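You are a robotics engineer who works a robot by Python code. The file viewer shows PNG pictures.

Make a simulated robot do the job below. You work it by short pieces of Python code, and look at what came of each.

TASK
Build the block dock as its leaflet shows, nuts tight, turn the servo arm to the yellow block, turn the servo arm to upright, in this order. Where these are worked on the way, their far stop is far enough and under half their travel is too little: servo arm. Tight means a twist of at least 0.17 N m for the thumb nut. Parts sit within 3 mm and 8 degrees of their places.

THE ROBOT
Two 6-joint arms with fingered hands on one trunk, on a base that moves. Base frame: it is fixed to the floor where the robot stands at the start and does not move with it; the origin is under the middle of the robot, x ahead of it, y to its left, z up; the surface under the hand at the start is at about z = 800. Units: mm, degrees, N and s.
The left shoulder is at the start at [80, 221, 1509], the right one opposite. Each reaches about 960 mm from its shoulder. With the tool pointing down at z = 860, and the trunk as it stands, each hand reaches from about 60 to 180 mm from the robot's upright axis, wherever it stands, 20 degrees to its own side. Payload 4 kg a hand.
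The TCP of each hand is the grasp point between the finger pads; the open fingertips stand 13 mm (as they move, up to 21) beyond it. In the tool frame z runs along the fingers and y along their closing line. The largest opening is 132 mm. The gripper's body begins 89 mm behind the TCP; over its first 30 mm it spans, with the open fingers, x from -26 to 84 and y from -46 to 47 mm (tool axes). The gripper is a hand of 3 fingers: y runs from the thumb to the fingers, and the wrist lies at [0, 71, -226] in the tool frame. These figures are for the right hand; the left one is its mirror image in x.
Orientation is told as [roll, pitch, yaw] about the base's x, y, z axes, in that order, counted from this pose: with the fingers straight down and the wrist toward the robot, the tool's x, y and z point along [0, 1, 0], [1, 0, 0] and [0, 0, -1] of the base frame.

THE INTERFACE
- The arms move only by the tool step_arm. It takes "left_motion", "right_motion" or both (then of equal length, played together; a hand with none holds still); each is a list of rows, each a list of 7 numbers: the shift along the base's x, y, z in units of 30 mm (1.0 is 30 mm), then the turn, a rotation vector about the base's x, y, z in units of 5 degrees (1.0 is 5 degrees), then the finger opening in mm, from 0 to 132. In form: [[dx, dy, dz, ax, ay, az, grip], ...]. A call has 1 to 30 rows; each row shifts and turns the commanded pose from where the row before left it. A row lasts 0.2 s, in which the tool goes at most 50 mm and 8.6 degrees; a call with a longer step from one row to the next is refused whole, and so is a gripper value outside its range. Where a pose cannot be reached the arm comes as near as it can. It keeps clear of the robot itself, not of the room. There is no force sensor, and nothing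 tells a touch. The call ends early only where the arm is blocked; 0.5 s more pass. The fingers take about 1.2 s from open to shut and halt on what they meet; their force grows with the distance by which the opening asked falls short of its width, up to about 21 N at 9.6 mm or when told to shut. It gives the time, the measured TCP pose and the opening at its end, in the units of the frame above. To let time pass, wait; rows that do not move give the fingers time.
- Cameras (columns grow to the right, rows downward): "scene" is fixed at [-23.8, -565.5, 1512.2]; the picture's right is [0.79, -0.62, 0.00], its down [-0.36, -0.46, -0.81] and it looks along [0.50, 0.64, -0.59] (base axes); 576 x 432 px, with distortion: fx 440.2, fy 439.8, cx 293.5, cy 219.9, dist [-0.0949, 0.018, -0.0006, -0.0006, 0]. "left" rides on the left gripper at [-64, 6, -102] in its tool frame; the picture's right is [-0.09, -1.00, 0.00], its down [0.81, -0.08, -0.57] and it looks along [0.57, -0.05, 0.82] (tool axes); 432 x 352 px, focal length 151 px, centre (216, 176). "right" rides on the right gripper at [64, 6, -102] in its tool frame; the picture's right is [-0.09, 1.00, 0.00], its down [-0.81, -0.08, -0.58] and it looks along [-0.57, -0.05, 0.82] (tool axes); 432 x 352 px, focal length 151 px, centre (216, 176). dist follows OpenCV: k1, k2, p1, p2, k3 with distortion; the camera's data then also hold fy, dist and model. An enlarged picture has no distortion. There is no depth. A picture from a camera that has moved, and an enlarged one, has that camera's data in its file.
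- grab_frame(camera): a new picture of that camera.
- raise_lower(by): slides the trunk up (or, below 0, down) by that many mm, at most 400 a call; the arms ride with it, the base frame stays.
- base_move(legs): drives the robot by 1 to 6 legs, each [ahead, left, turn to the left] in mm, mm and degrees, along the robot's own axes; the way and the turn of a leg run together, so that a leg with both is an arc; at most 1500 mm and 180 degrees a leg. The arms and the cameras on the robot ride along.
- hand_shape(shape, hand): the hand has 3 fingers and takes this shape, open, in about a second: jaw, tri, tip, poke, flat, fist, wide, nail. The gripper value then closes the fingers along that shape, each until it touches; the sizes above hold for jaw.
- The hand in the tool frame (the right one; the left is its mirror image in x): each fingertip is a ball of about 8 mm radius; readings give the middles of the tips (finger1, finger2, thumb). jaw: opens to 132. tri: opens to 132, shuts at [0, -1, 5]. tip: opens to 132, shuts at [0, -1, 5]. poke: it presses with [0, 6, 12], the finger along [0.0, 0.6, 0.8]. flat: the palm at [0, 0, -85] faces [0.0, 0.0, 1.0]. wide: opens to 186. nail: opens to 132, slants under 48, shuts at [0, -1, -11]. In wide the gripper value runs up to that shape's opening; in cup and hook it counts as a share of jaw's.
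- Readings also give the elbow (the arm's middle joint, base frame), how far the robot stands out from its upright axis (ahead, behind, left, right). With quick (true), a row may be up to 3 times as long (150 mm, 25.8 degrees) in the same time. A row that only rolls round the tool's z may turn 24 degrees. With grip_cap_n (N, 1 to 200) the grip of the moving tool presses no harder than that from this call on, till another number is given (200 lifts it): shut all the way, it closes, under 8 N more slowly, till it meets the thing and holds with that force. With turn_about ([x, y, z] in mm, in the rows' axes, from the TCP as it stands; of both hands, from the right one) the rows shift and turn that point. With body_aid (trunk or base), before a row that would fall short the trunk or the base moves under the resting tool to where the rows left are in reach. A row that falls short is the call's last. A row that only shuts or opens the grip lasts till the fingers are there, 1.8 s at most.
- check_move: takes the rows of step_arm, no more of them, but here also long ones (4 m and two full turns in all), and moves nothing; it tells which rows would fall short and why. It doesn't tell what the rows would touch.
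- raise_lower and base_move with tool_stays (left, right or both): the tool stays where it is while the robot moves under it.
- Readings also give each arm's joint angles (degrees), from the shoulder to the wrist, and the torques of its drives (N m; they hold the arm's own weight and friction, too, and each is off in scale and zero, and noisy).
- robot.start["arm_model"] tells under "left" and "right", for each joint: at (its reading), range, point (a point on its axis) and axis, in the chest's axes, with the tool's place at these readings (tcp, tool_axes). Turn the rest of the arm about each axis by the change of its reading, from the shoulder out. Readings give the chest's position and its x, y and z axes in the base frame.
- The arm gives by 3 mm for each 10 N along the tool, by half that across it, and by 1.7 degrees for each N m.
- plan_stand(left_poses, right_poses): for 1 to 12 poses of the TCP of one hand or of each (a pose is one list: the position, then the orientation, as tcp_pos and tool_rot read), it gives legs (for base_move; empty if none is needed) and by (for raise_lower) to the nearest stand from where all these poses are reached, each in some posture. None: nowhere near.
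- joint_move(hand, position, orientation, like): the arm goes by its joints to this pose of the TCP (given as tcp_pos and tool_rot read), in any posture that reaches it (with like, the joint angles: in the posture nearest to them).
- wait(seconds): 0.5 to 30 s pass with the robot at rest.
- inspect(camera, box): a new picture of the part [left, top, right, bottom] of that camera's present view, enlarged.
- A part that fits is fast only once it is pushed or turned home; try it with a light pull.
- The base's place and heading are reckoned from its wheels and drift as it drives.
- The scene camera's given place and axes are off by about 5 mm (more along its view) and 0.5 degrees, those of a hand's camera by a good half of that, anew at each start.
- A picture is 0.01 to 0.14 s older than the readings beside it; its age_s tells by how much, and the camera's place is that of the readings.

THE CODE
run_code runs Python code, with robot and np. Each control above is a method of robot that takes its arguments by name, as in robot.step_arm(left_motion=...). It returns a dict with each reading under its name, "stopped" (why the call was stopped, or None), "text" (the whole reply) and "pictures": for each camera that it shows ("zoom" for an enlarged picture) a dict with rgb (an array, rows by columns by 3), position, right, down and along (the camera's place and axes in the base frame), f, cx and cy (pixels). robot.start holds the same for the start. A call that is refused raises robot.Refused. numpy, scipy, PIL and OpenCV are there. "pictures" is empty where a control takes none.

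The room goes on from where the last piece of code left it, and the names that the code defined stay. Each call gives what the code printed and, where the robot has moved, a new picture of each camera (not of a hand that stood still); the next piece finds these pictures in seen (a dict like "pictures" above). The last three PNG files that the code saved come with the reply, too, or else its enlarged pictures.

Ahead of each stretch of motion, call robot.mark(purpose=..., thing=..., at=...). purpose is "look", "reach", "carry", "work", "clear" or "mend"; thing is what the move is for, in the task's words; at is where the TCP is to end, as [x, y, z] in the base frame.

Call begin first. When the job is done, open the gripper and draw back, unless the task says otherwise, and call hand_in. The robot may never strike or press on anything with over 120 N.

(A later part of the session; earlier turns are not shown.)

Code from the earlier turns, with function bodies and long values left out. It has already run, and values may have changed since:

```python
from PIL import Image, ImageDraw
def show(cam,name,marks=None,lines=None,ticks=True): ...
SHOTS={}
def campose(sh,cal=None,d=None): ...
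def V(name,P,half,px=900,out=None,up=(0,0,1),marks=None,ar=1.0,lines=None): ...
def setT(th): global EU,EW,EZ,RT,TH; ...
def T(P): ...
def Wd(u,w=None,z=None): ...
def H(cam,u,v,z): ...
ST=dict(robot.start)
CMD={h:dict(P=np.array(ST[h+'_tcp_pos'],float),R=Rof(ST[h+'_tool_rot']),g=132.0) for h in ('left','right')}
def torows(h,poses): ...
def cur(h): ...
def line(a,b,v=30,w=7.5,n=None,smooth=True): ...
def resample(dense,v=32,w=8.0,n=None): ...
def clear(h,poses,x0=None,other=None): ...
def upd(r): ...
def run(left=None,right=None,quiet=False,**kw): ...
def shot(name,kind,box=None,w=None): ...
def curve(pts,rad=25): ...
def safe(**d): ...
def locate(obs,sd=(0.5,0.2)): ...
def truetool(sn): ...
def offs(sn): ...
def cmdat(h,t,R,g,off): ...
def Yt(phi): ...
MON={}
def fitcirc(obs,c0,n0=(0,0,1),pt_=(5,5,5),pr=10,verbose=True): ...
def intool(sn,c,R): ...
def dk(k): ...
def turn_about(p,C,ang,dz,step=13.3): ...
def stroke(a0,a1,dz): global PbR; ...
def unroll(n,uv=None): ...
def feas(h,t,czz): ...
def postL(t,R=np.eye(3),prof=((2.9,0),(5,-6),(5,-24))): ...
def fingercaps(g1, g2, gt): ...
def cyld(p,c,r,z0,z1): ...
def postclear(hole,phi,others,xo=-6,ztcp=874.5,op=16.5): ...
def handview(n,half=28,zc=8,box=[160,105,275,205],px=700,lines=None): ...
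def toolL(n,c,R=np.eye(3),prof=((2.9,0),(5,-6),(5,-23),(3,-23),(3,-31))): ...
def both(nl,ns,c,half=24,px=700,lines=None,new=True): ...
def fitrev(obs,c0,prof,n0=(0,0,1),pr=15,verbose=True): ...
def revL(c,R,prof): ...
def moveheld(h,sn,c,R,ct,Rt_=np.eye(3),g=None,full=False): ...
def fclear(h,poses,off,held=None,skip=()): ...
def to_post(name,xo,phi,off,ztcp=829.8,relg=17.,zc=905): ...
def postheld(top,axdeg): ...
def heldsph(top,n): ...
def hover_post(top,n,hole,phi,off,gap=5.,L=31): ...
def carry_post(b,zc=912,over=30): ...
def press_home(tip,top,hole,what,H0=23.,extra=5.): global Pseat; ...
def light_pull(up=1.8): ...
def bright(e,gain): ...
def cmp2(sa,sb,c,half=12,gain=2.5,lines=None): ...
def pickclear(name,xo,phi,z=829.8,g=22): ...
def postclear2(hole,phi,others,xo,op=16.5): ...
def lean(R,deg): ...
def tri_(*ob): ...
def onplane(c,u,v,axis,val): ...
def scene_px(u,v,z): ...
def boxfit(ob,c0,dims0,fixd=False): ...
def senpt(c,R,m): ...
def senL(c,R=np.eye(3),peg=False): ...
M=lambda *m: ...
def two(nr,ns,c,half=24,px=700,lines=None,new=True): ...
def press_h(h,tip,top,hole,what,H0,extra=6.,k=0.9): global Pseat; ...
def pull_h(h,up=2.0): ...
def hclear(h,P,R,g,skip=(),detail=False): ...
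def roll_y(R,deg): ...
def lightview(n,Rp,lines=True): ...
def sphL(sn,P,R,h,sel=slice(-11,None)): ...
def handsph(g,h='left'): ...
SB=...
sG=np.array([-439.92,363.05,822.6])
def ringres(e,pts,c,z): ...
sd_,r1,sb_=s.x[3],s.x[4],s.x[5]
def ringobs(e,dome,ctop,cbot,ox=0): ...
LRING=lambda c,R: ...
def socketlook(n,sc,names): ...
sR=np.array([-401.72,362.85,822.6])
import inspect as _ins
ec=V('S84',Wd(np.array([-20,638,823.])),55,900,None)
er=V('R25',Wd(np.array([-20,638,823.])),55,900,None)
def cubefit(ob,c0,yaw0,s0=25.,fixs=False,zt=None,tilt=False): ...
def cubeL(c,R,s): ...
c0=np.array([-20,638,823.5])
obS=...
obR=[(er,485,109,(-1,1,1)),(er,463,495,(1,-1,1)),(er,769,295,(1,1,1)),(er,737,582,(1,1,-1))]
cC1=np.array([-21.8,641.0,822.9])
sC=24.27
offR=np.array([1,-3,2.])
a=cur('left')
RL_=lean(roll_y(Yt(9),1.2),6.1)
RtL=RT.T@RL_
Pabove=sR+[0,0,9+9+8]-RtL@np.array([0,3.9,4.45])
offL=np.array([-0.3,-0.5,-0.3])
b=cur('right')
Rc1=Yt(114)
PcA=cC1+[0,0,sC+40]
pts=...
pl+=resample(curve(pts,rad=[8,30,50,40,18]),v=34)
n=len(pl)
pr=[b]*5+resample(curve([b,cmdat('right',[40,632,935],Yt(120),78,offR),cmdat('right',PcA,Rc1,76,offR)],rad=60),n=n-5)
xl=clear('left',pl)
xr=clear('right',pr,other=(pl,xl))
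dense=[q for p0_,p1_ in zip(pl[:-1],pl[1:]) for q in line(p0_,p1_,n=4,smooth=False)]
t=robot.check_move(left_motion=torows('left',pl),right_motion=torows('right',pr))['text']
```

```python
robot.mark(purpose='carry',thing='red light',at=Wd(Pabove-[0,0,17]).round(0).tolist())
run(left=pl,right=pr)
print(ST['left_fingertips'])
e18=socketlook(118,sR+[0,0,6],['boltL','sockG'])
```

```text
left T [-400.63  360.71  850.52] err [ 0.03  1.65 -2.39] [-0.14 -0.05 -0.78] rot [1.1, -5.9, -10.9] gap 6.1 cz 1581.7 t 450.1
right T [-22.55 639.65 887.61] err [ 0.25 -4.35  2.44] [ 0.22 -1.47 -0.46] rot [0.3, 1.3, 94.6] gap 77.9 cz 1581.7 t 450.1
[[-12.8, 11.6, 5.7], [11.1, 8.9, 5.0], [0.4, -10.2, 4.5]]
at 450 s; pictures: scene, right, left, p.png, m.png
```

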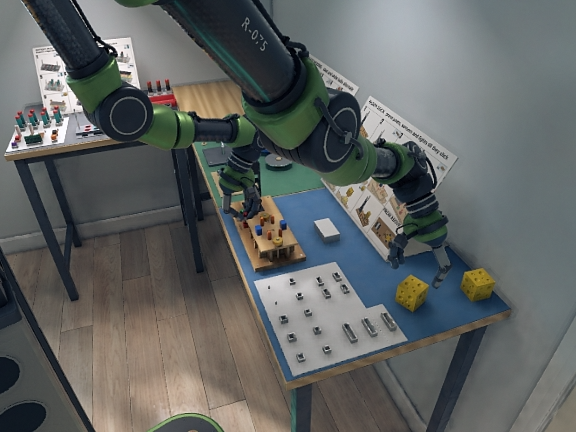

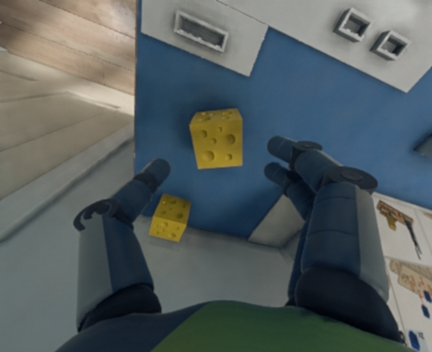

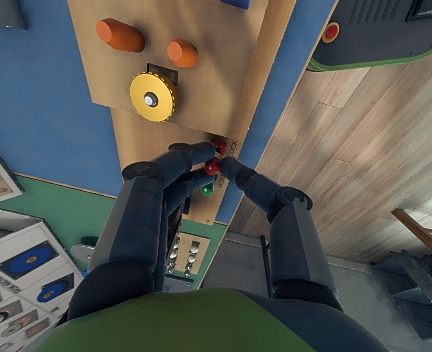

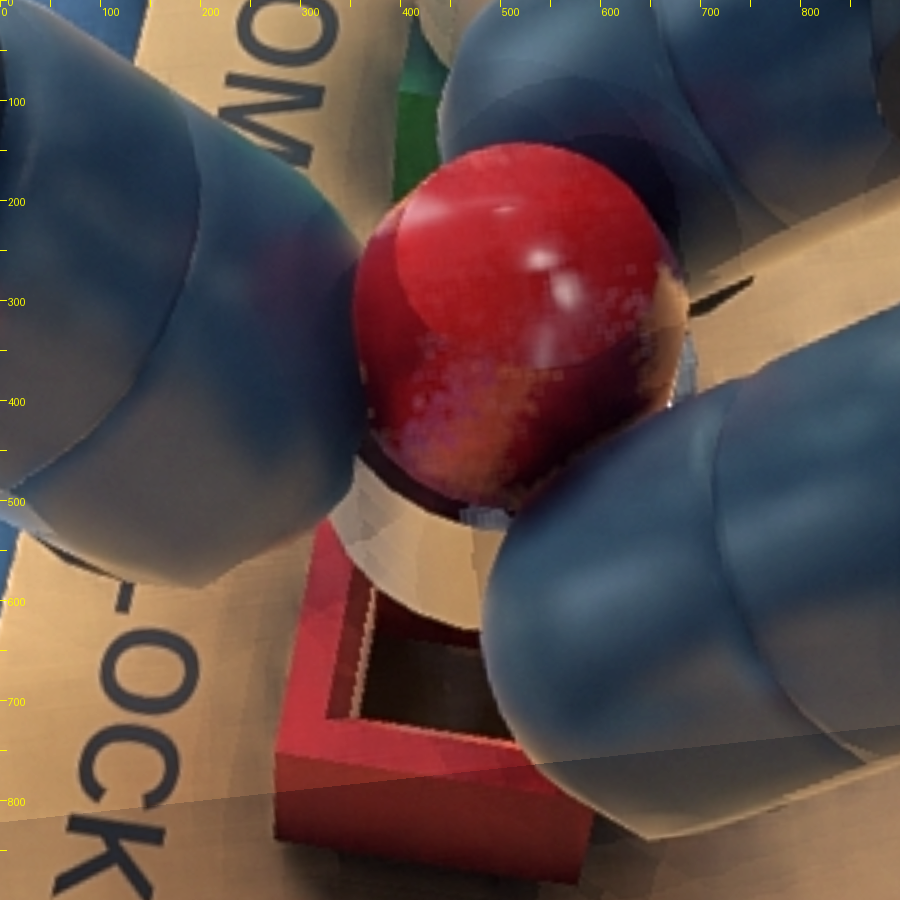

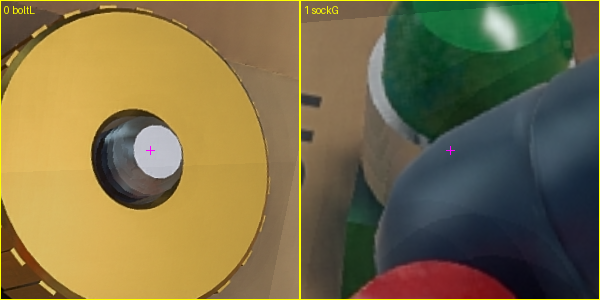

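```python
cb=MON['L118'][0][0]
obs=[(cb,157,151,'boltL'),(e18,275,751,sR+[7.4,-7.4,0]),(e18,274,839,sR+[7.4,-7.4,-9.85]),(e18,577,886,sR+[7.4,7.4,-9.85]),(e18,326,717,sR+[5.4,-5.4,0]),(e18,399,92,sG+[7.4,-7.4,0])]
locate(obs,sd=(1.5,0.4)); offL=offs('L118')
ob=ringobs(e18,[(397,255),(660,270),(530,369),(525,143),(440,335),(620,340),(445,166),(612,170)],[(357,458),(400,497),(450,521),(500,530),(697,375),(692,340)],[(330,527),(350,567),(400,607),(450,625),(478,630)])
c5,R5=fitcirc(ob,sR+[0,0,25],pr=10)
intool('L118',c5,R5); print('peg tip',c5-R5[:,2]*18)
shot('S85','scene',SB,w=80)
es=V('S85',Wd(sR+[-15,0,14]),36,900,None)
L=revL(c5+R5[:,2]*11,R5,np.array([[11-sd_,r1],[11,7.5],[20,7.5]]))+[(l,(255,0,255)) for l in revL(sG+[0,0,20],np.eye(3),np.array([[11-sd_,r1],[11,7.5],[20,7.5]]))]+[Wd(sR+np.array([[a,b,0] for a,b in [(-7.4,-7.4),(7.4,-7.4),(7.4,7.4),(-7.4,7.4),(-7.4,-7.4)]]))]
show(bright(es,1.4),'n.png',lines=L)
e=V('L118',Wd(sG+[0,0,10]),16,800,None,up=truetool('L118')[1][:,0]); show(bright(e,1.6),'p.png',lines=L)
```

```text
located L118 [ 0.6   0.58 -1.   -0.08  0.16  0.27] res [0.05, 0.06, 0.05, 0.13, 0.14, 0.13]
L118 true TCP [-400.4   359.65  851.66] off [ 0.26  0.58 -1.25] rot off [-0.44 -0.03 -0.9 ]
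centre [-401.13  363.8   847.62] tilt [-1.2  1.3] sd [0.19 0.04 0.33 0.33 0.31] rms 0.59
in tool [0.06 3.8  4.43] axis [-0.2  6.6]
peg tip [-401.54833214  363.42709215  829.62976889]
at 450 s; pictures: n.png, p.png
```

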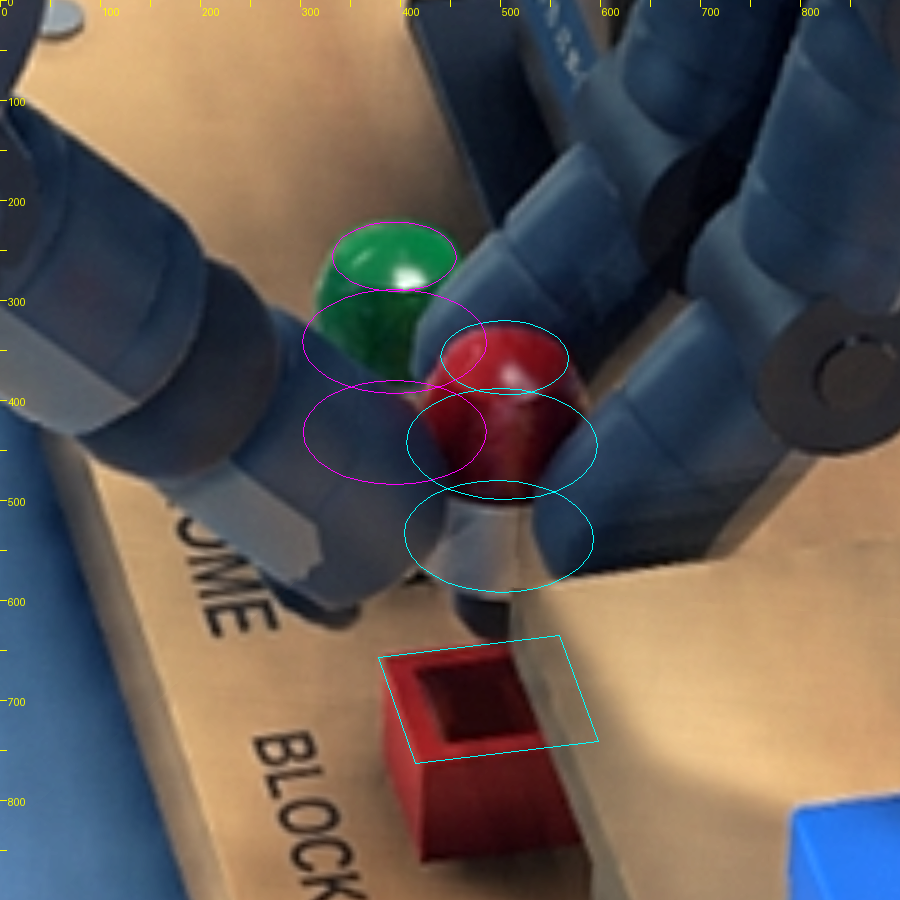

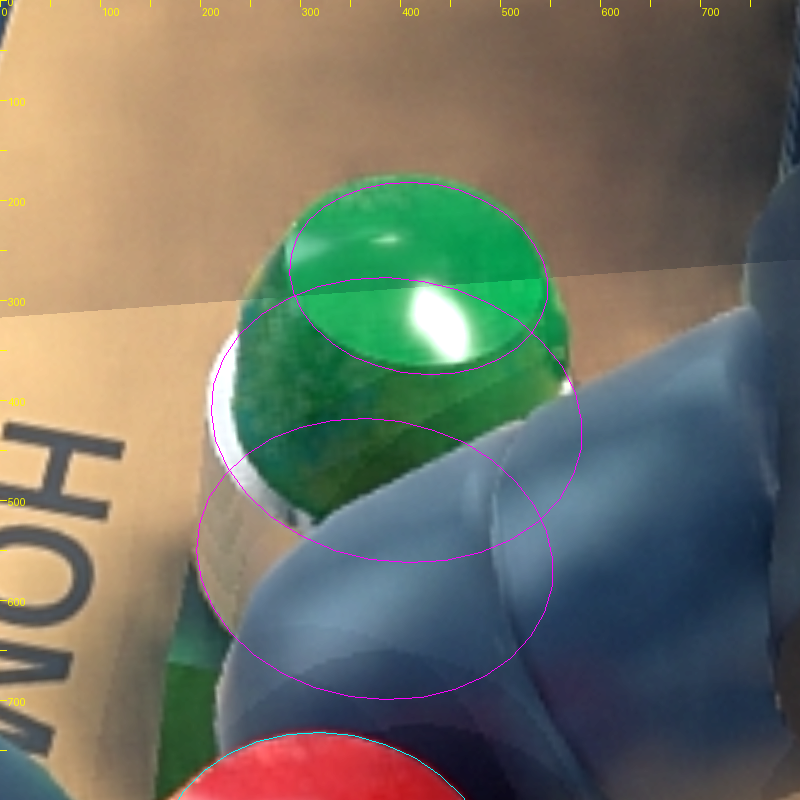

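```python
a=cur('left'); seat=moveheld('left','L118',c5-[0,0,0.3],R5,sR+[0,0,9]); Pseat=seat[0]; print(T(Pseat),T(a[0]))
dz=a[0][2]-Pseat[2]; bias=Wd(np.array([-0.3,-0.6,0]))
path=[(Pseat+[0,0,dz*f],seat[1],0.) for f in (0.85,0.6,0.35,0.12,0)]+[(Pseat+bias*f-[0,0,6*f],seat[1],0.) for f in (0.55,1)]
print(min(hclear('left',T(p[0])+offL,p[1],5,skip=('lr','plate')) for p in path[:5]))
robot.mark(purpose='work',thing='red light',at=Pseat.round(0).tolist())
if safe(left=path):
    run(left=path); print(ST['left_fingertips'],ST['left_joint torques'])
    e19=socketlook(119,sR,['boltL','sockG'])
```

```text
[-401.34373058  358.02732758  837.11733511] [-400.65643309  359.06591083  852.90949443]
(9.2, 'deck')
left T [-400.67  358.62  836.64] err [0.97 1.19 5.53] [ 0.33  0.07 -0.78] rot [-0.3, -7.5, -10.8] gap 6.9 cz 1581.5 t 452.0
[[-12.5, 10.7, 4.2], [12.0, 8.9, 4.1], [0.4, -10.2, 4.5]] [-0.25, 7.63, -0.32, 1.82, -0.15, 0.76, -0.34]
at 452 s; pictures: scene, left, p.png, m.png
```

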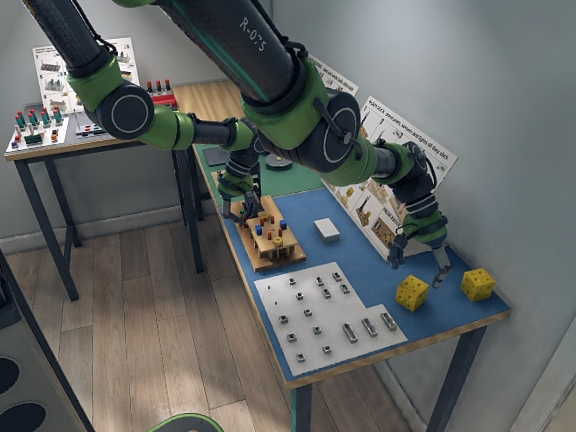

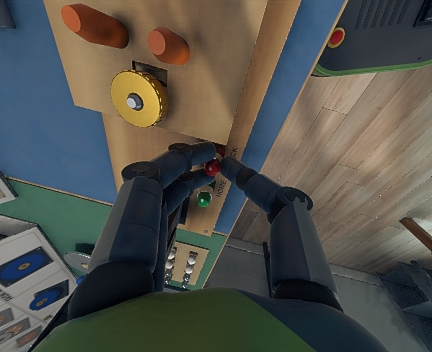

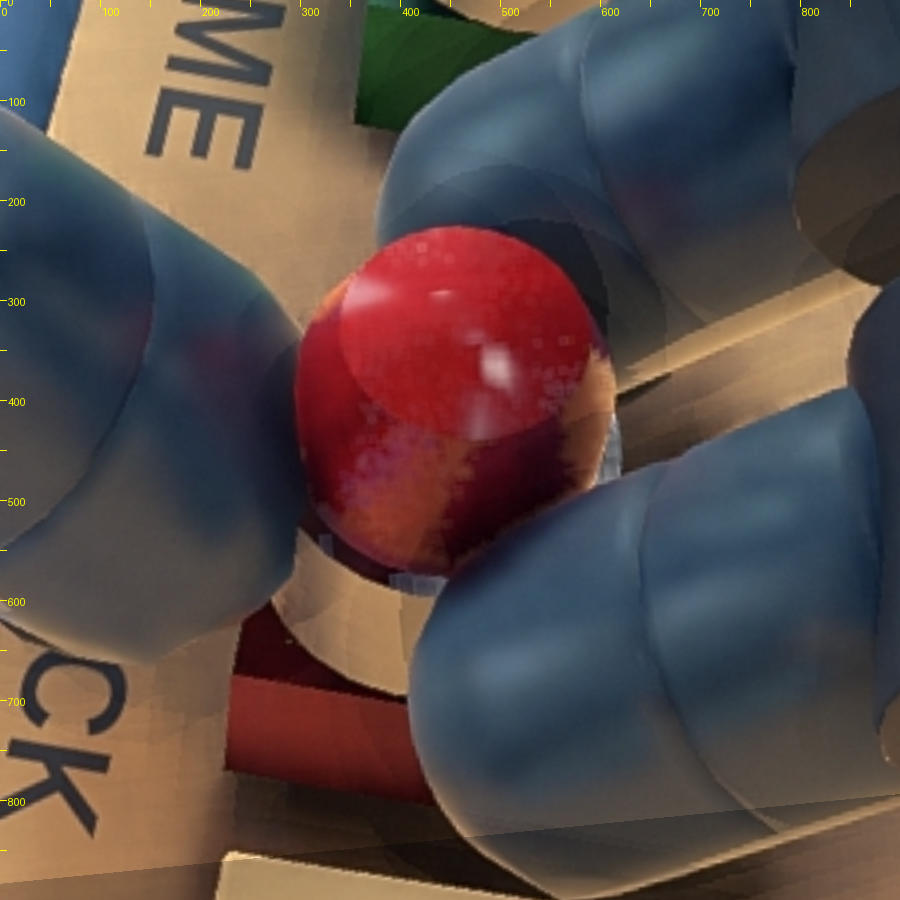

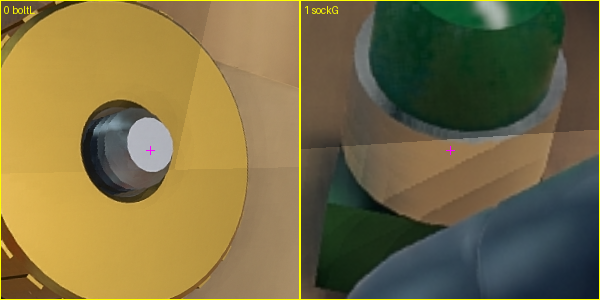

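```python
cb=MON['L119'][0][0]; cg=MON['L119'][1][0]
obs=[(cb,150,144,'boltL'),(e19,231,675,sR+[7.4,-7.4,0]),(e19,225,768,sR+[7.4,-7.4,-9.85]),(cg,327-300,203,sG+[7.4,-7.4,0]),(cg,316-300,287,sG+[7.4,-7.4,-9.85])]
locate(obs,sd=(1.5,0.4)); offs('L119')
ob=ringobs(e19,[(341,325),(592,345),(470,439),(460,226),(385,411),(555,410),(385,248),(545,251)],[(298,527),(340,567),(390,589),(435,597),(621,465),(617,420)],[(272,598),(300,645),(350,680),(405,696)])
c6,R6=fitcirc(ob,sR+[0,0,9],pr=10)
intool('L119',c6,R6); print('collar bottom',c6-R6[:,2]*9,sR)
e=V('L119',Wd(sR+[0,0,8]),16,900,None,up=truetool('L119')[1][:,0])
L=[(l,(0,255,0)) for l in revL(sR+[0,0,20],np.eye(3),np.array([[11-sd_,r1],[11,7.5],[20,7.5]]))]+[Wd(sR+np.array([[a,b,0] for a,b in [(-7.4,-7.4),(7.4,-7.4),(7.4,7.4),(-7.4,7.4),(-7.4,-7.4)]]))]
show(bright(e,1.6),'p.png',lines=L)
e=V('L119',Wd(sG+[0,0,8]),16,800,None,up=truetool('L119')[1][:,0]); show(bright(e,1.6),'n.png',lines=[(l,(255,0,255)) for l in revL(sG+[0,0,20],np.eye(3),np.array([[11-sd_,r1],[11,7.5],[20,7.5]]))])
```

```text
located L119 [-0.14 -0.3  -0.09 -0.04 -0.05  0.26] res [0.01, 0.03, 0.06, 0.09, 0.07]
L119 true TCP [-400.5   358.9   836.62] off [1.14 1.47 5.5 ] rot off [ 0.21  0.12 -1.02]
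centre [-401.19  362.84  833.82] tilt [ 0.3 -0.8] sd [0.19 0.05 0.35 0.38 0.34] rms 0.89
in tool [0.15 3.61 3.29] axis [0.6 7.1]
collar bottom [-401.06843167  362.88357229  824.81649164] [-401.72  362.85  822.6 ]
at 452 s; pictures: p.png, n.png
```

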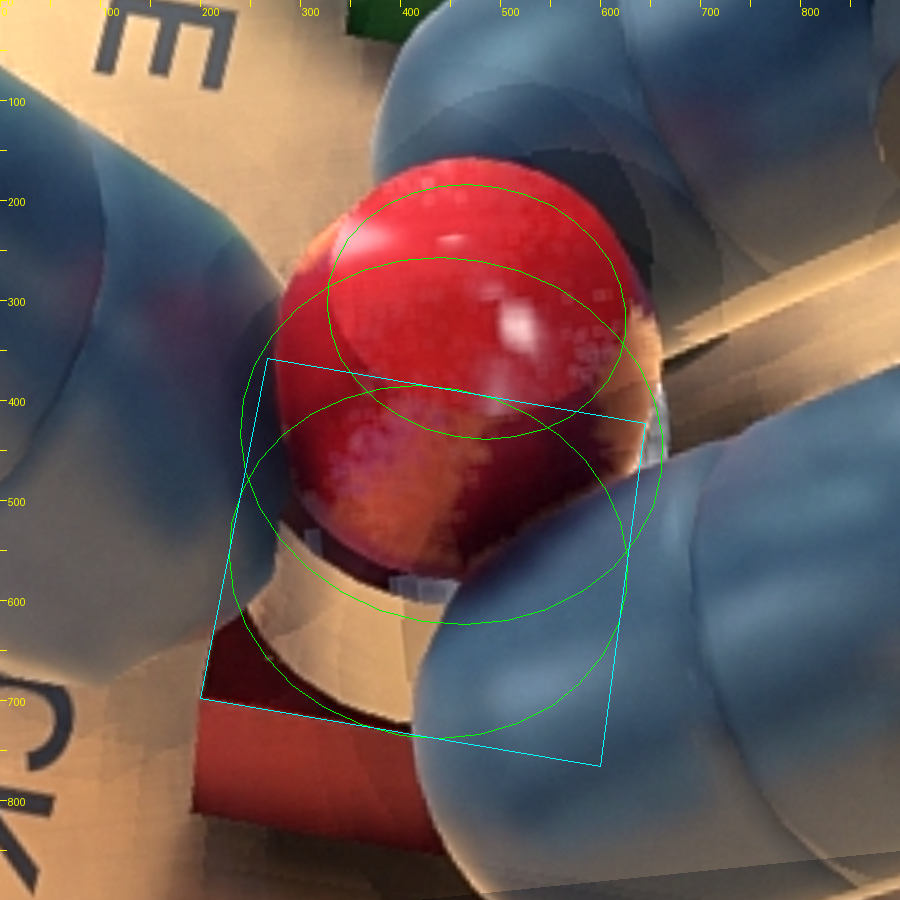

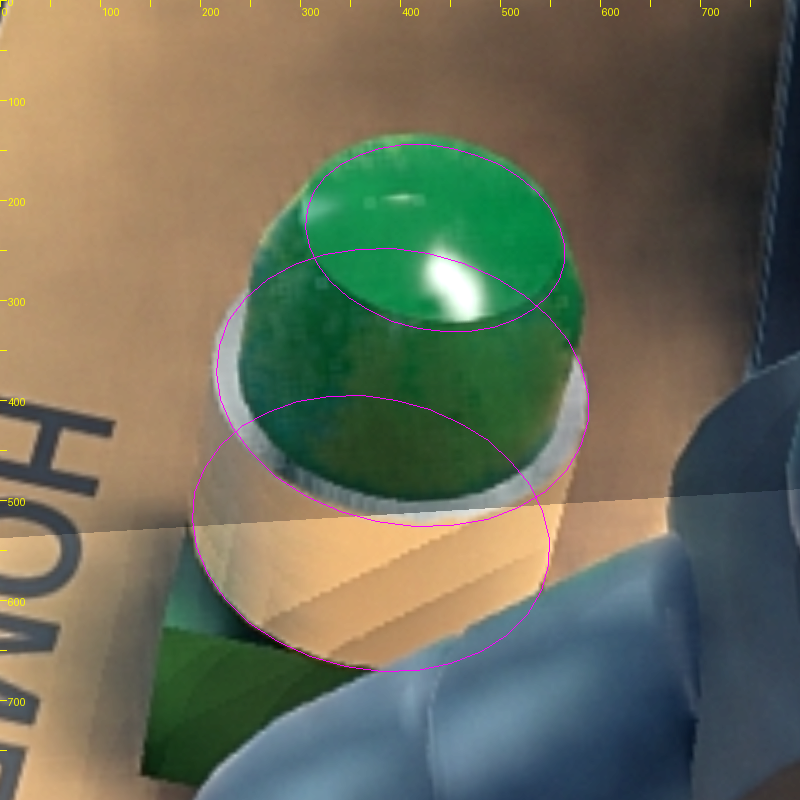

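```python
shot('S86','scene',SB,w=80)
es=V('S86',Wd(sR+[0,0,8]),24,900,None)
show(bright(es,1.6),'n.png',lines=L)
P,Rt=truetool('L119')
for q in ([-12.5,10.7,4.2],[12,8.9,4.1],[0.4,-10.2,4.5]): print((T(P+Rt@q)-sR).round(1))
```

```text
[12.1  8.8 11.3]
[-12.    3.6  11. ]
[  2.2 -13.5   8.3]
at 452 s; pictures: n.png
```

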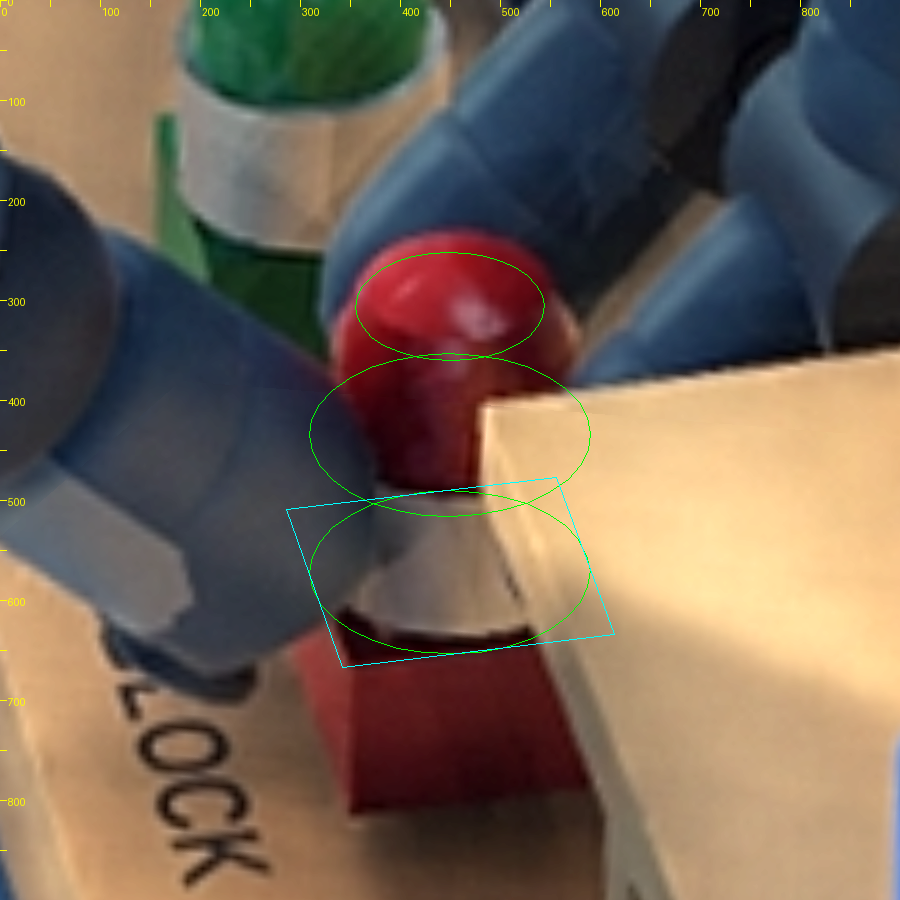

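```python
a=cur('left'); offL=np.array([0.3,0.5,-1.0])
Rp=lean(Yt(9),6); Rt=RT.T@Rp
topR=sR+[0,0,21.3]; Pp=topR+[0,0,8.8]-Rt@np.array([0.1,19,-13.0]); print(Pp,[hclear('left',Pp-[0,0,4],Rp,g,skip=('lr','plate','green'),detail=True) for g in (0,30,60)])
P0=Pseat+[0,0,0.3]; ax=-a[1][:,2]
upP=cmdat('left',Pp+[0,0,29],Rp,26,offL)
path=[(P0,a[1],0.),(P0,a[1],12.),(P0+ax*1,a[1],22.),(P0+ax*5,a[1],26.),(P0+ax*15,a[1],26.)]
path+=line(path[-1],upP,n=2)
for p in path: print(T(p[0]).round(1),hclear('left',T(p[0])+offL,p[1],max(p[2],5),skip=('lr','plate')))
ok=safe(left=path); print(ok)
```

```text
[-398.87783276  345.54450759  837.78517456] [{'nutL': 17, 'bL': 26, 'deck': 8, 'ribs': 8, 'fork': 13}, {'nutL': 15, 'bL': 24, 'deck': 10, 'ribs': 11, 'fork': 13}, {'nutL': 15, 'bL': 24, 'deck': 12, 'ribs': 13, 'fork': 13}]
[-401.3  358.   837.4] (9.8, 'deck')
[-401.3  358.   837.4] (10.1, 'fork')
[-401.3  357.9  838.4] (10.1, 'fork')
[-401.3  357.4  842.4] (10.2, 'fork')
[-401.1  356.2  852.3] (10.5, 'deck')
[-400.2  350.6  860. ] (9.6, 'deck')
[-399.2  345.   867.8] (10.7, 'deck')
True
at 452 s; pictures: scene
```

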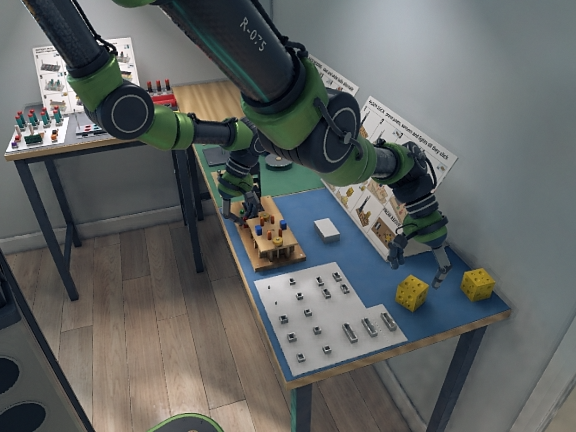

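```python
robot.mark(purpose='reach',thing='red light',at=Wd(Pp).round(0).tolist())
run(left=path)
r=upd(robot.hand_shape(shape='poke',hand='left')); CMD['left']['g']=132.
print(ST['left_fingertips'])
e20=socketlook(120,sR,['boltL','sockG'])
```

```text
left T [-400.42  344.84  868.47] err [-1.24 -0.21  0.68] [-0.02 -0.12 -0.81] rot [-0.2, -6.0, -10.8] gap 25.6 cz 1581.1 t 454.4
[[-11.9, 12.3, -20.0], [11.2, 12.7, -19.4], [-0.3, 23.9, -11.7]]
at 456 s; pictures: scene, left, p.png, m.png
```

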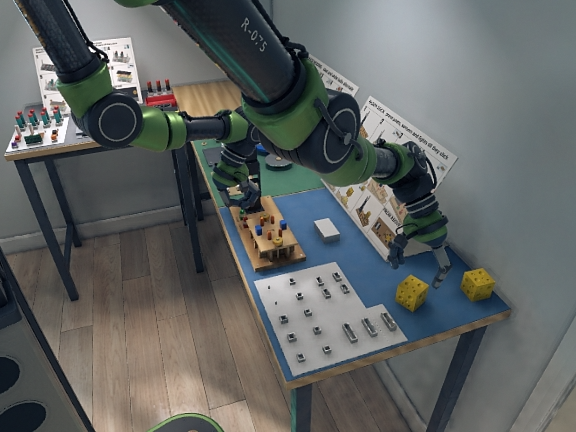

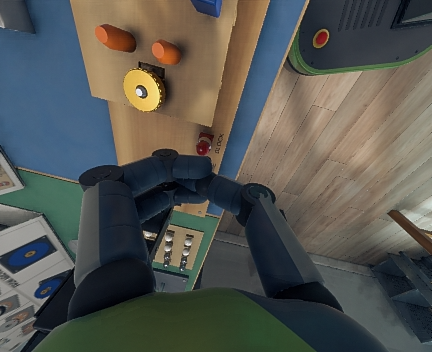

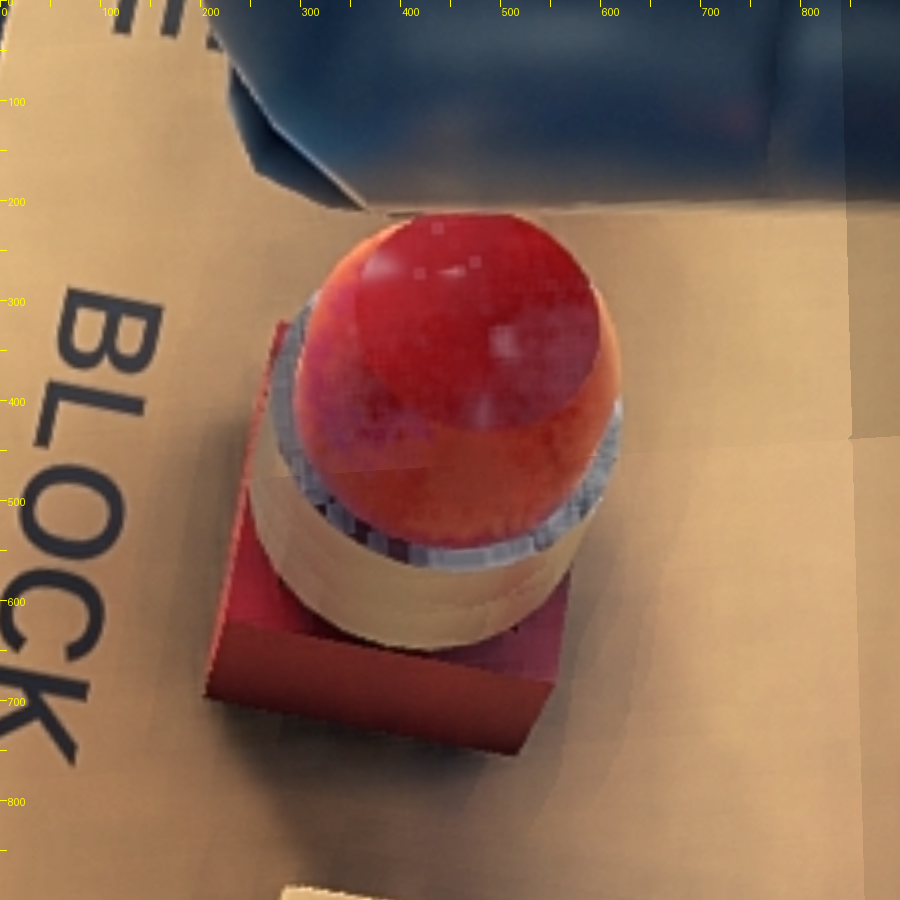

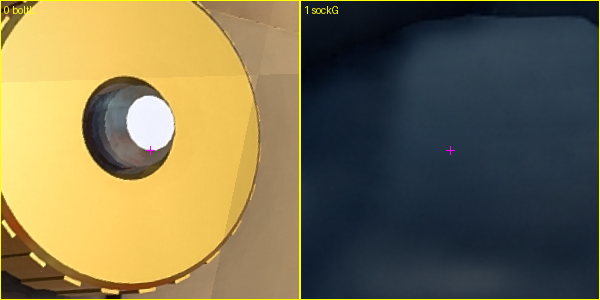

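```python
cb=MON['L120'][0][0]
obs=[(cb,150,122,'boltL'),(e20,226,617,sR+[7.4,-7.4,0]),(e20,204,696,sR+[7.4,-7.4,-9.85]),(e20,555,683,sR+[7.4,7.4,0]),(e20,518,757,sR+[7.4,7.4,-9.85]),(e20,280,321,sR+[-7.4,-7.4,0])]
locate(obs,sd=(1.5,0.4)); offL=offs('L120')
ob=ringobs(e20,[(356,305),(599,325),(480,430),(400,402),(560,402),(395,232),(560,237)],[(272,400),(290,320),(295,485),(360,548),(450,569),(530,557),(595,503),(622,425)],[(252,510),(285,583),(340,630),(420,650),(490,637),(545,600)])
c7,R7=fitcirc(ob,sR+[0,0,10],pr=10); print('collar bottom',c7-R7[:,2]*9,sR,'top',c7+R7[:,2]*11)
shot('S87','scene',SB,w=80)
es=V('S87',Wd(sR+[-15,0,10]),34,900,None)
LL=L+[(l,(255,0,255)) for l in revL(sG+[0,0,20],np.eye(3),np.array([[11-sd_,r1],[11,7.5],[20,7.5]]))]
show(bright(es,1.4),'n.png',lines=LL)
```

```text
located L120 [ 0.03 -1.7  -1.18 -0.05  0.05  0.07] res [0.06, 0.09, 0.04, 0.03, 0.13, 0.05]
L120 true TCP [-398.4   344.99  868.51] off [ 0.77 -0.05  0.72] rot off [-0.15 -0.1  -0.82]
centre [-401.25  362.59  833.73] tilt [ 0.6 -0.8] sd [0.24 0.06 0.56 0.27 0.3 ] rms 1.04
collar bottom [-401.12078385  362.68837746  824.73594043] [-401.72  362.85  822.6 ] top [-401.401504    362.46151845  844.73268344]
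at 456 s; pictures: n.png
```

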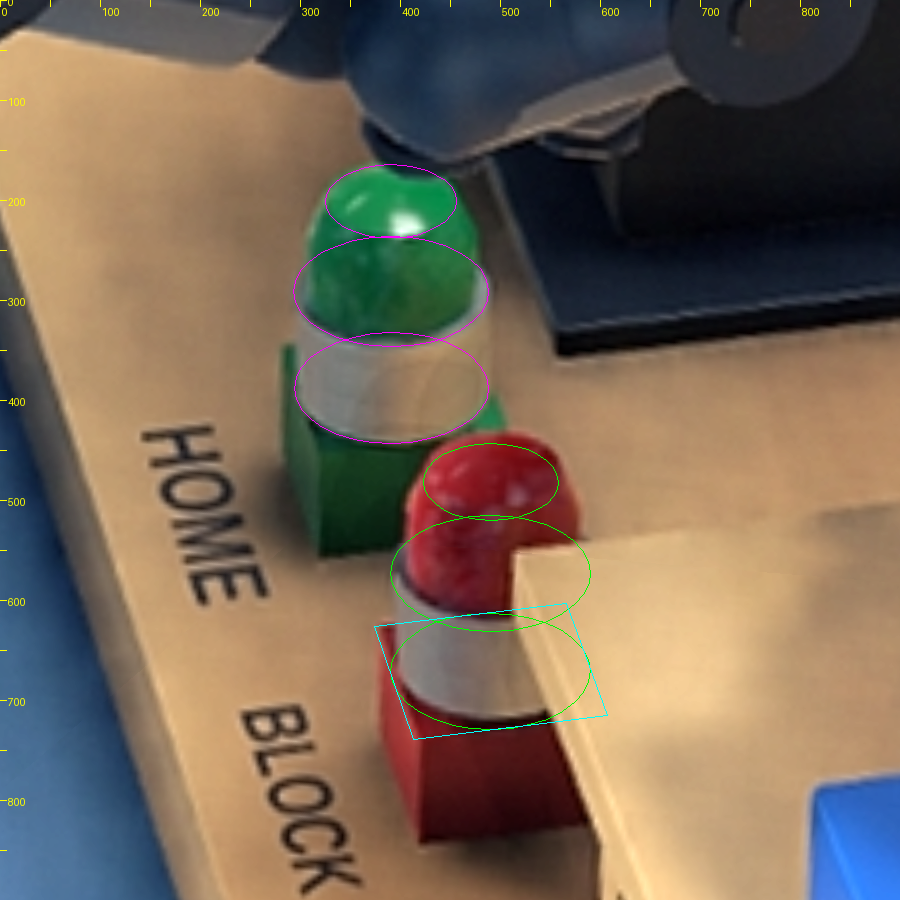

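```python
P,Rtt=truetool('L120'); Rt=RT.T@Rtt
axisP=T(P)+Rt@np.array([0.1,18.5,-13.0]); topR=sR+[0,-0.2,21.2]
d=topR+[0,0,8.8]-axisP; print(d)
a=cur('left'); Pseat=a[0]+Wd(d); bias=Wd(np.array([0.2,-1.2,0]))
path=[(a[0]+Wd(d*[f2,f2,f]),a[1],132.) for f,f2 in ((0.2,0.5),(0.55,1),(0.85,1),(1.0,1))]+[(Pseat+bias*z/12-[0,0,z],a[1],132.) for z in (4,8,12)]
robot.mark(purpose='work',thing='red light',at=Pseat.round(0).tolist())
if safe(left=path):
    run(left=path); print(ST['left_fingertips'],ST['left_joint torques'])
    e21=socketlook(121,sR,['boltL','sockG'])
    shot('S88','scene',SB,w=80)
    es=V('S88',Wd(sR+[-15,0,10]),34,900,None); show(bright(es,1.6),'n.png',lines=LL)
```

```text
[ -0.7679296    0.76750558 -30.72281146]
left T [-402.29  348.22  832.06] err [-2.54  3.61  7.  ] [ 0.59  0.   -0.72] rot [-0.1, -6.8, -10.7] gap 0.1 cz 1583.0 t 458.0
[[-11.7, 13.9, -22.0], [11.9, 14.0, -22.0], [-0.4, 27.2, -14.8]] [-0.68, 3.61, 0.52, 0.29, 0.13, -0.21, -0.49]
at 458 s; pictures: scene, left, p.png, m.png, n.png
```

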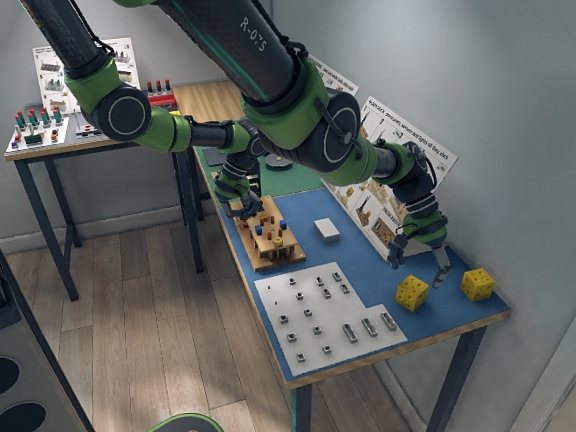

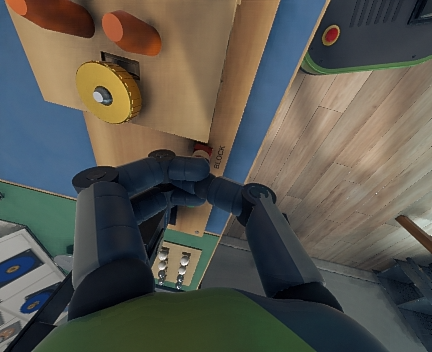

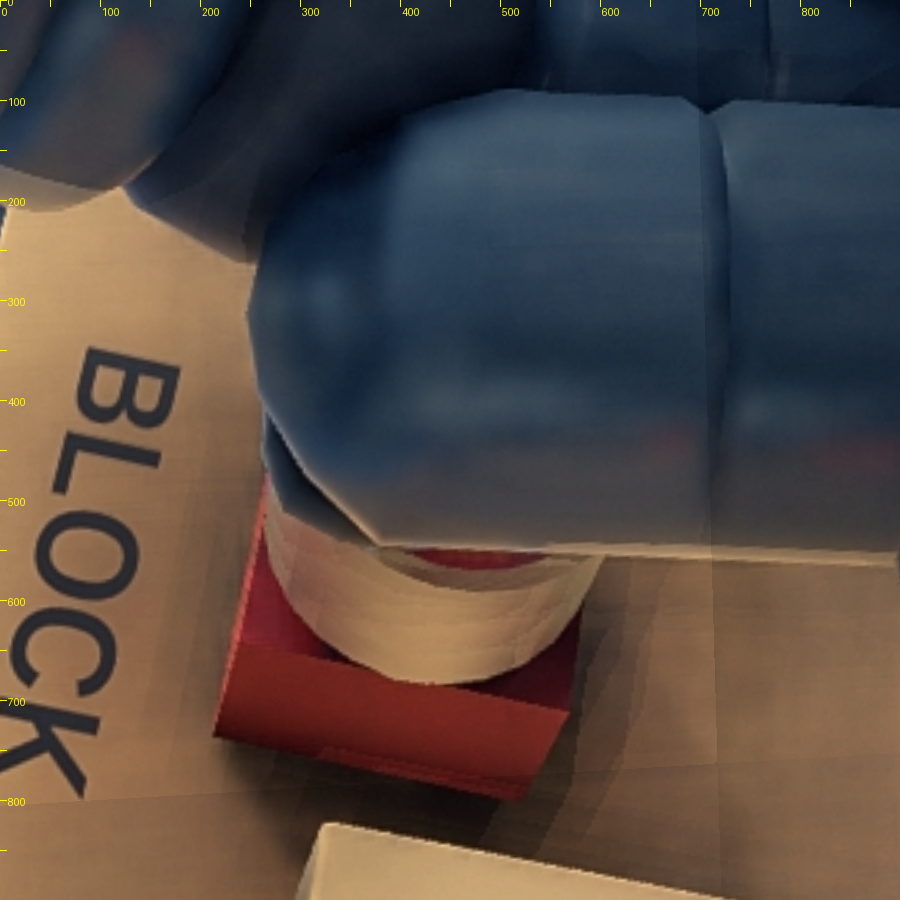

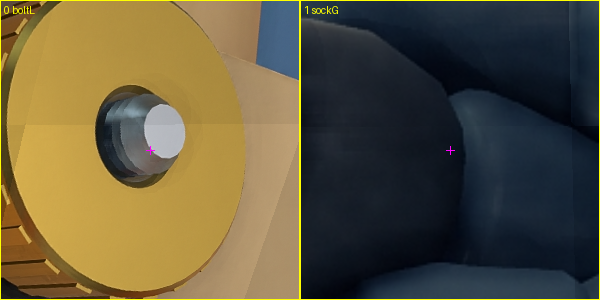

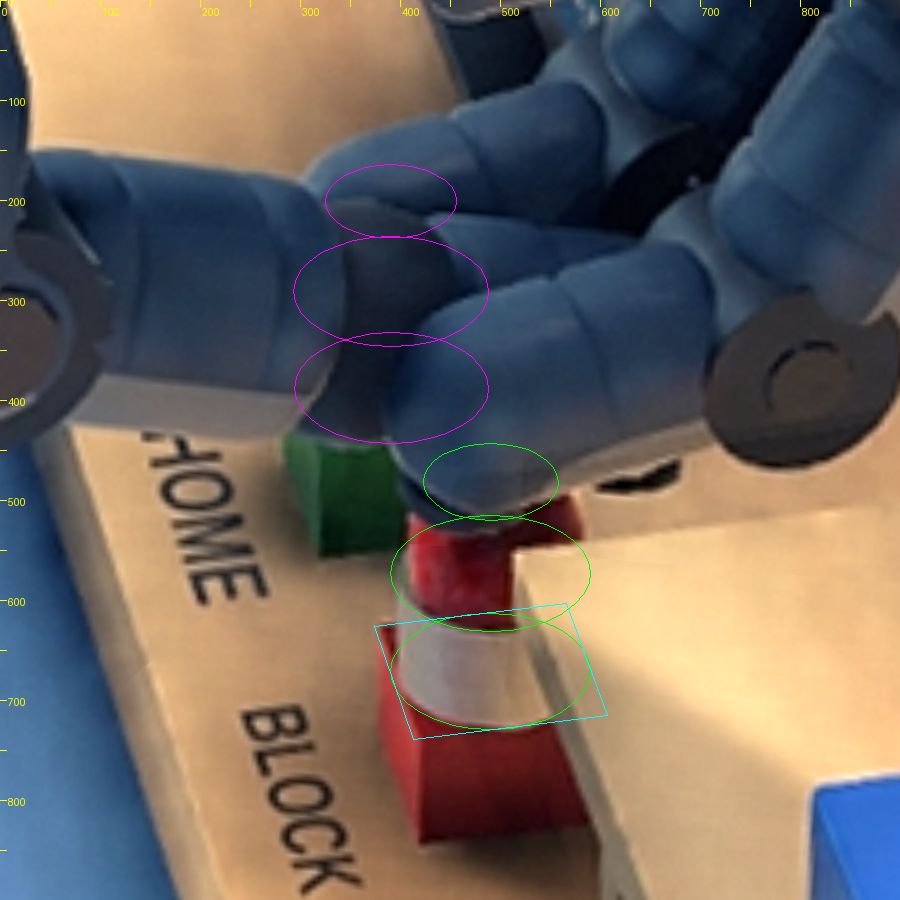

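```python
cb=MON['L121'][0][0]
obs=[(cb,164,130,'boltL'),(e21,240,641,sR+[7.4,-7.4,0]),(e21,214,735,sR+[7.4,-7.4,-9.85]),(e21,569,713,sR+[7.4,7.4,0]),(e21,522,802,sR+[7.4,7.4,-9.85])]
locate(obs,sd=(1.5,0.4)); offs('L121')
e=V('L121',Wd(sR+[0,0,5]),14,900,None,up=truetool('L121')[1][:,0])
show(bright(e,1.8),'p.png',lines=L)
ob=ringobs(e21,[],[(390,567),(430,584),(480,591),(540,582),(585,563)],[(266,545),(280,595),(320,645),(380,677),(440,684),(500,673),(555,640)])
c_,R_=fitcirc(ob,sR+[0,0,9],pr=5,pt_=(0.3,0.3,3)); print(c_-R_[:,2]*9)
```

```text
located L121 [ 0.97 -1.45 -0.54 -0.18  0.01  0.14] res [0.05, 0.05, 0.02, 0.05, 0.08]
L121 true TCP [-400.91  347.54  831.76] off [-1.17  2.93  6.7 ] rot off [ 0.45  0.17 -0.81]
centre [-401.72  362.84  831.44] tilt [-0.7 -0.7] sd [0.28 0.09 0.53 0.63 0.43] rms 0.99
[-401.6141595   362.72845311  822.4396462 ]
at 458 s; pictures: p.png
```

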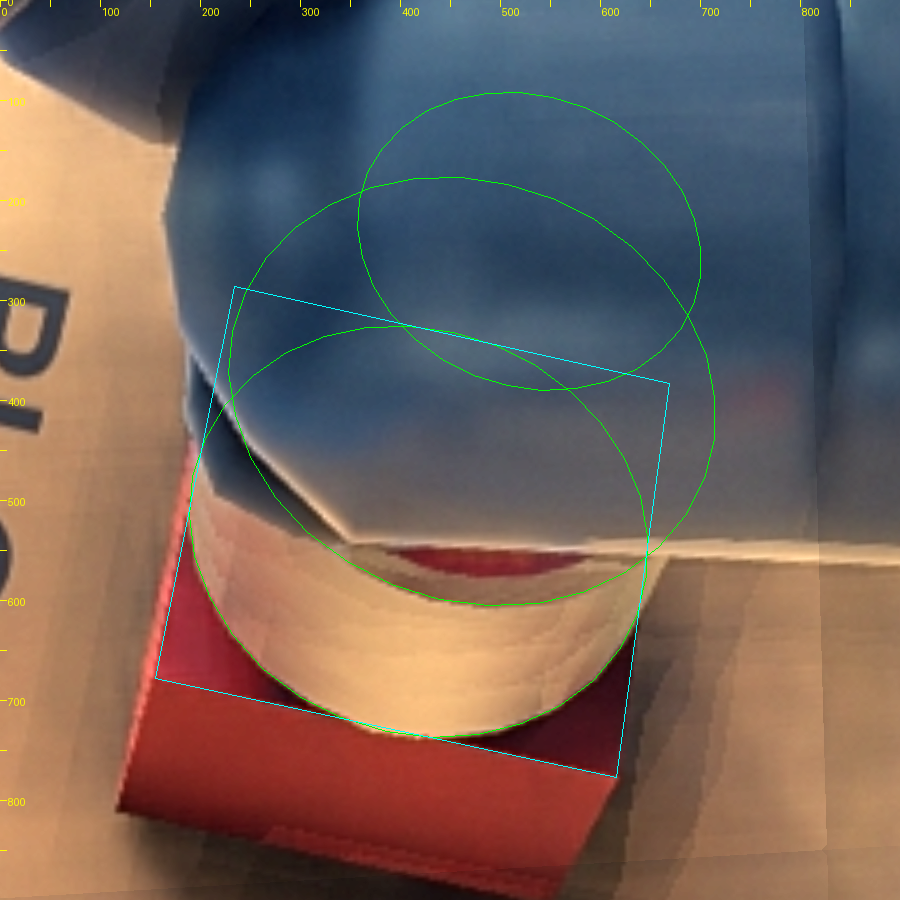

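```python
q=Wd(np.array([-484,405,960.]))
out=[]
for k,s in SHOTS.items():
    try:
        p,R=campose(s)
    except Exception as e: continue
    d=R.T@(q-p)
    out.append((k,T(p).round(0),round(float(np.linalg.norm(d))),list(s.keys()) if k=='L10' else ''))
cands=[]
for k,s in SHOTS.items():
    try: e=V(k,q,150,60,None)
    except Exception as ex: continue
    cov=(e['rgb'].sum(2)>0).mean()
    if cov>0.55: cands.append(k)
print(cands)
sel=cands[:48]
im=Image.new('RGB',(8*200,((len(sel)+7)//8)*200))
for i,k in enumerate(sel):
    e=V(k,q,150,200,None); c=Image.fromarray(e['rgb']); ImageDraw.Draw(c).text((3,3),k,fill=(255,255,0)); im.paste(c,((i%8)*200,(i//8)*200))
im.save('p.png')
```

```text
['S0']
at 458 s; pictures: p.png
```

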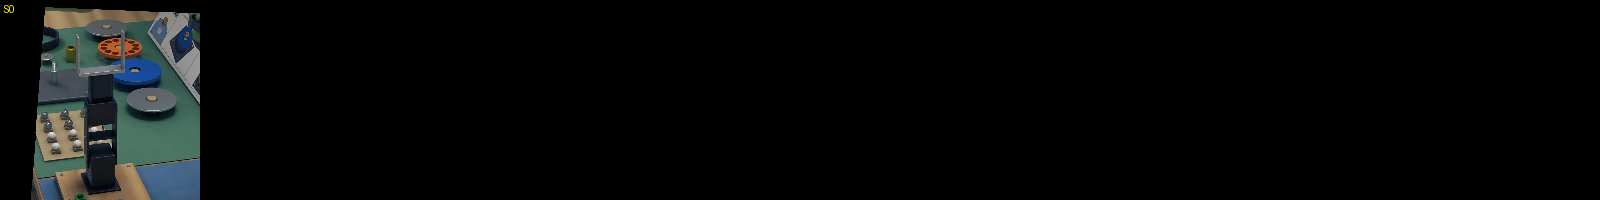

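```python
e0=V('S0',Wd(np.array([-484,405,945.])),135,1000,None); show(bright(e0,1.6),'p.png')
cands=[]
for k,s in SHOTS.items():
    if k[0]=='S': continue
    try: e=V(k,Wd(np.array([-484,405,950.])),80,40,None)
    except Exception as ex: continue
    cov=(e['rgb'].sum(2)>0).mean()
    if cov>0.5: cands.append(k)
print(cands)
sel=cands[:40]
im=Image.new('RGB',(8*180,((len(sel)+7)//8)*180))
for i,k in enumerate(sel):
    e=V(k,q,120,180,None); c=Image.fromarray(bright(e,1.5)['rgb']); ImageDraw.Draw(c).text((3,3),k,fill=(255,255,0)); im.paste(c,((i%8)*180,(i//8)*180))
im.save('n.png')
```

```text
['L1']
at 458 s; pictures: p.png, n.png
```

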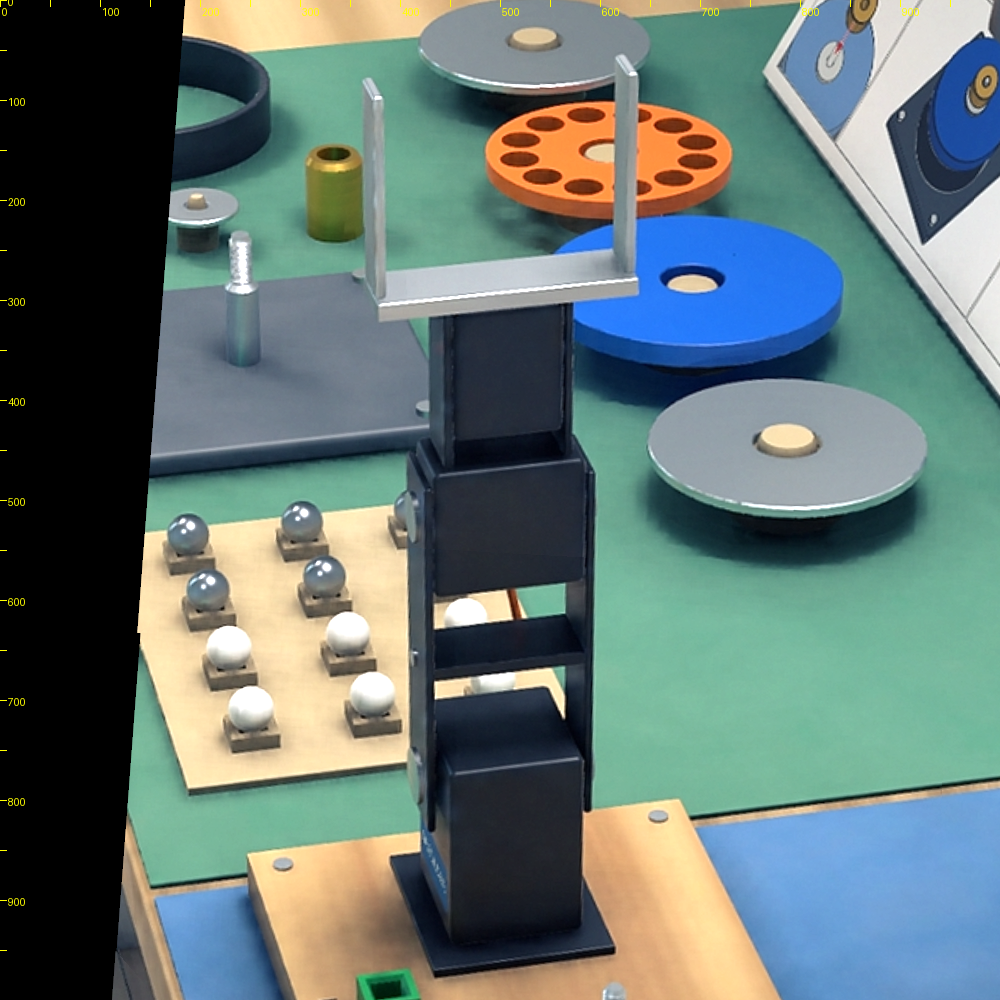

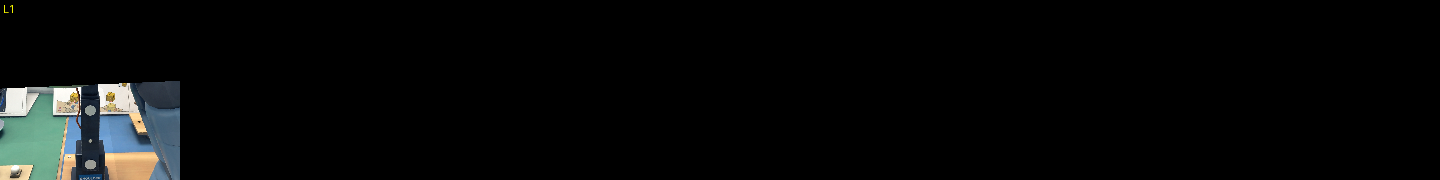

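```python
e1=V('L1',Wd(np.array([-484,382,915.])),75,900,None); show(bright(e1,1.6),'p.png')
q2=Wd(np.array([-330,700,900.]))
cands=[]
for k,s in SHOTS.items():
    try: e=V(k,q2,150,30,None)
    except Exception as ex: continue
    cov=(e['rgb'].sum(2)>0).mean()
    if cov>0.7: cands.append(k)
print(cands)
e2=V('S0',q2,230,1200,None); show(e2,'n.png')
```

```text
['S0', 'S1']
at 458 s; pictures: p.png, n.png
```

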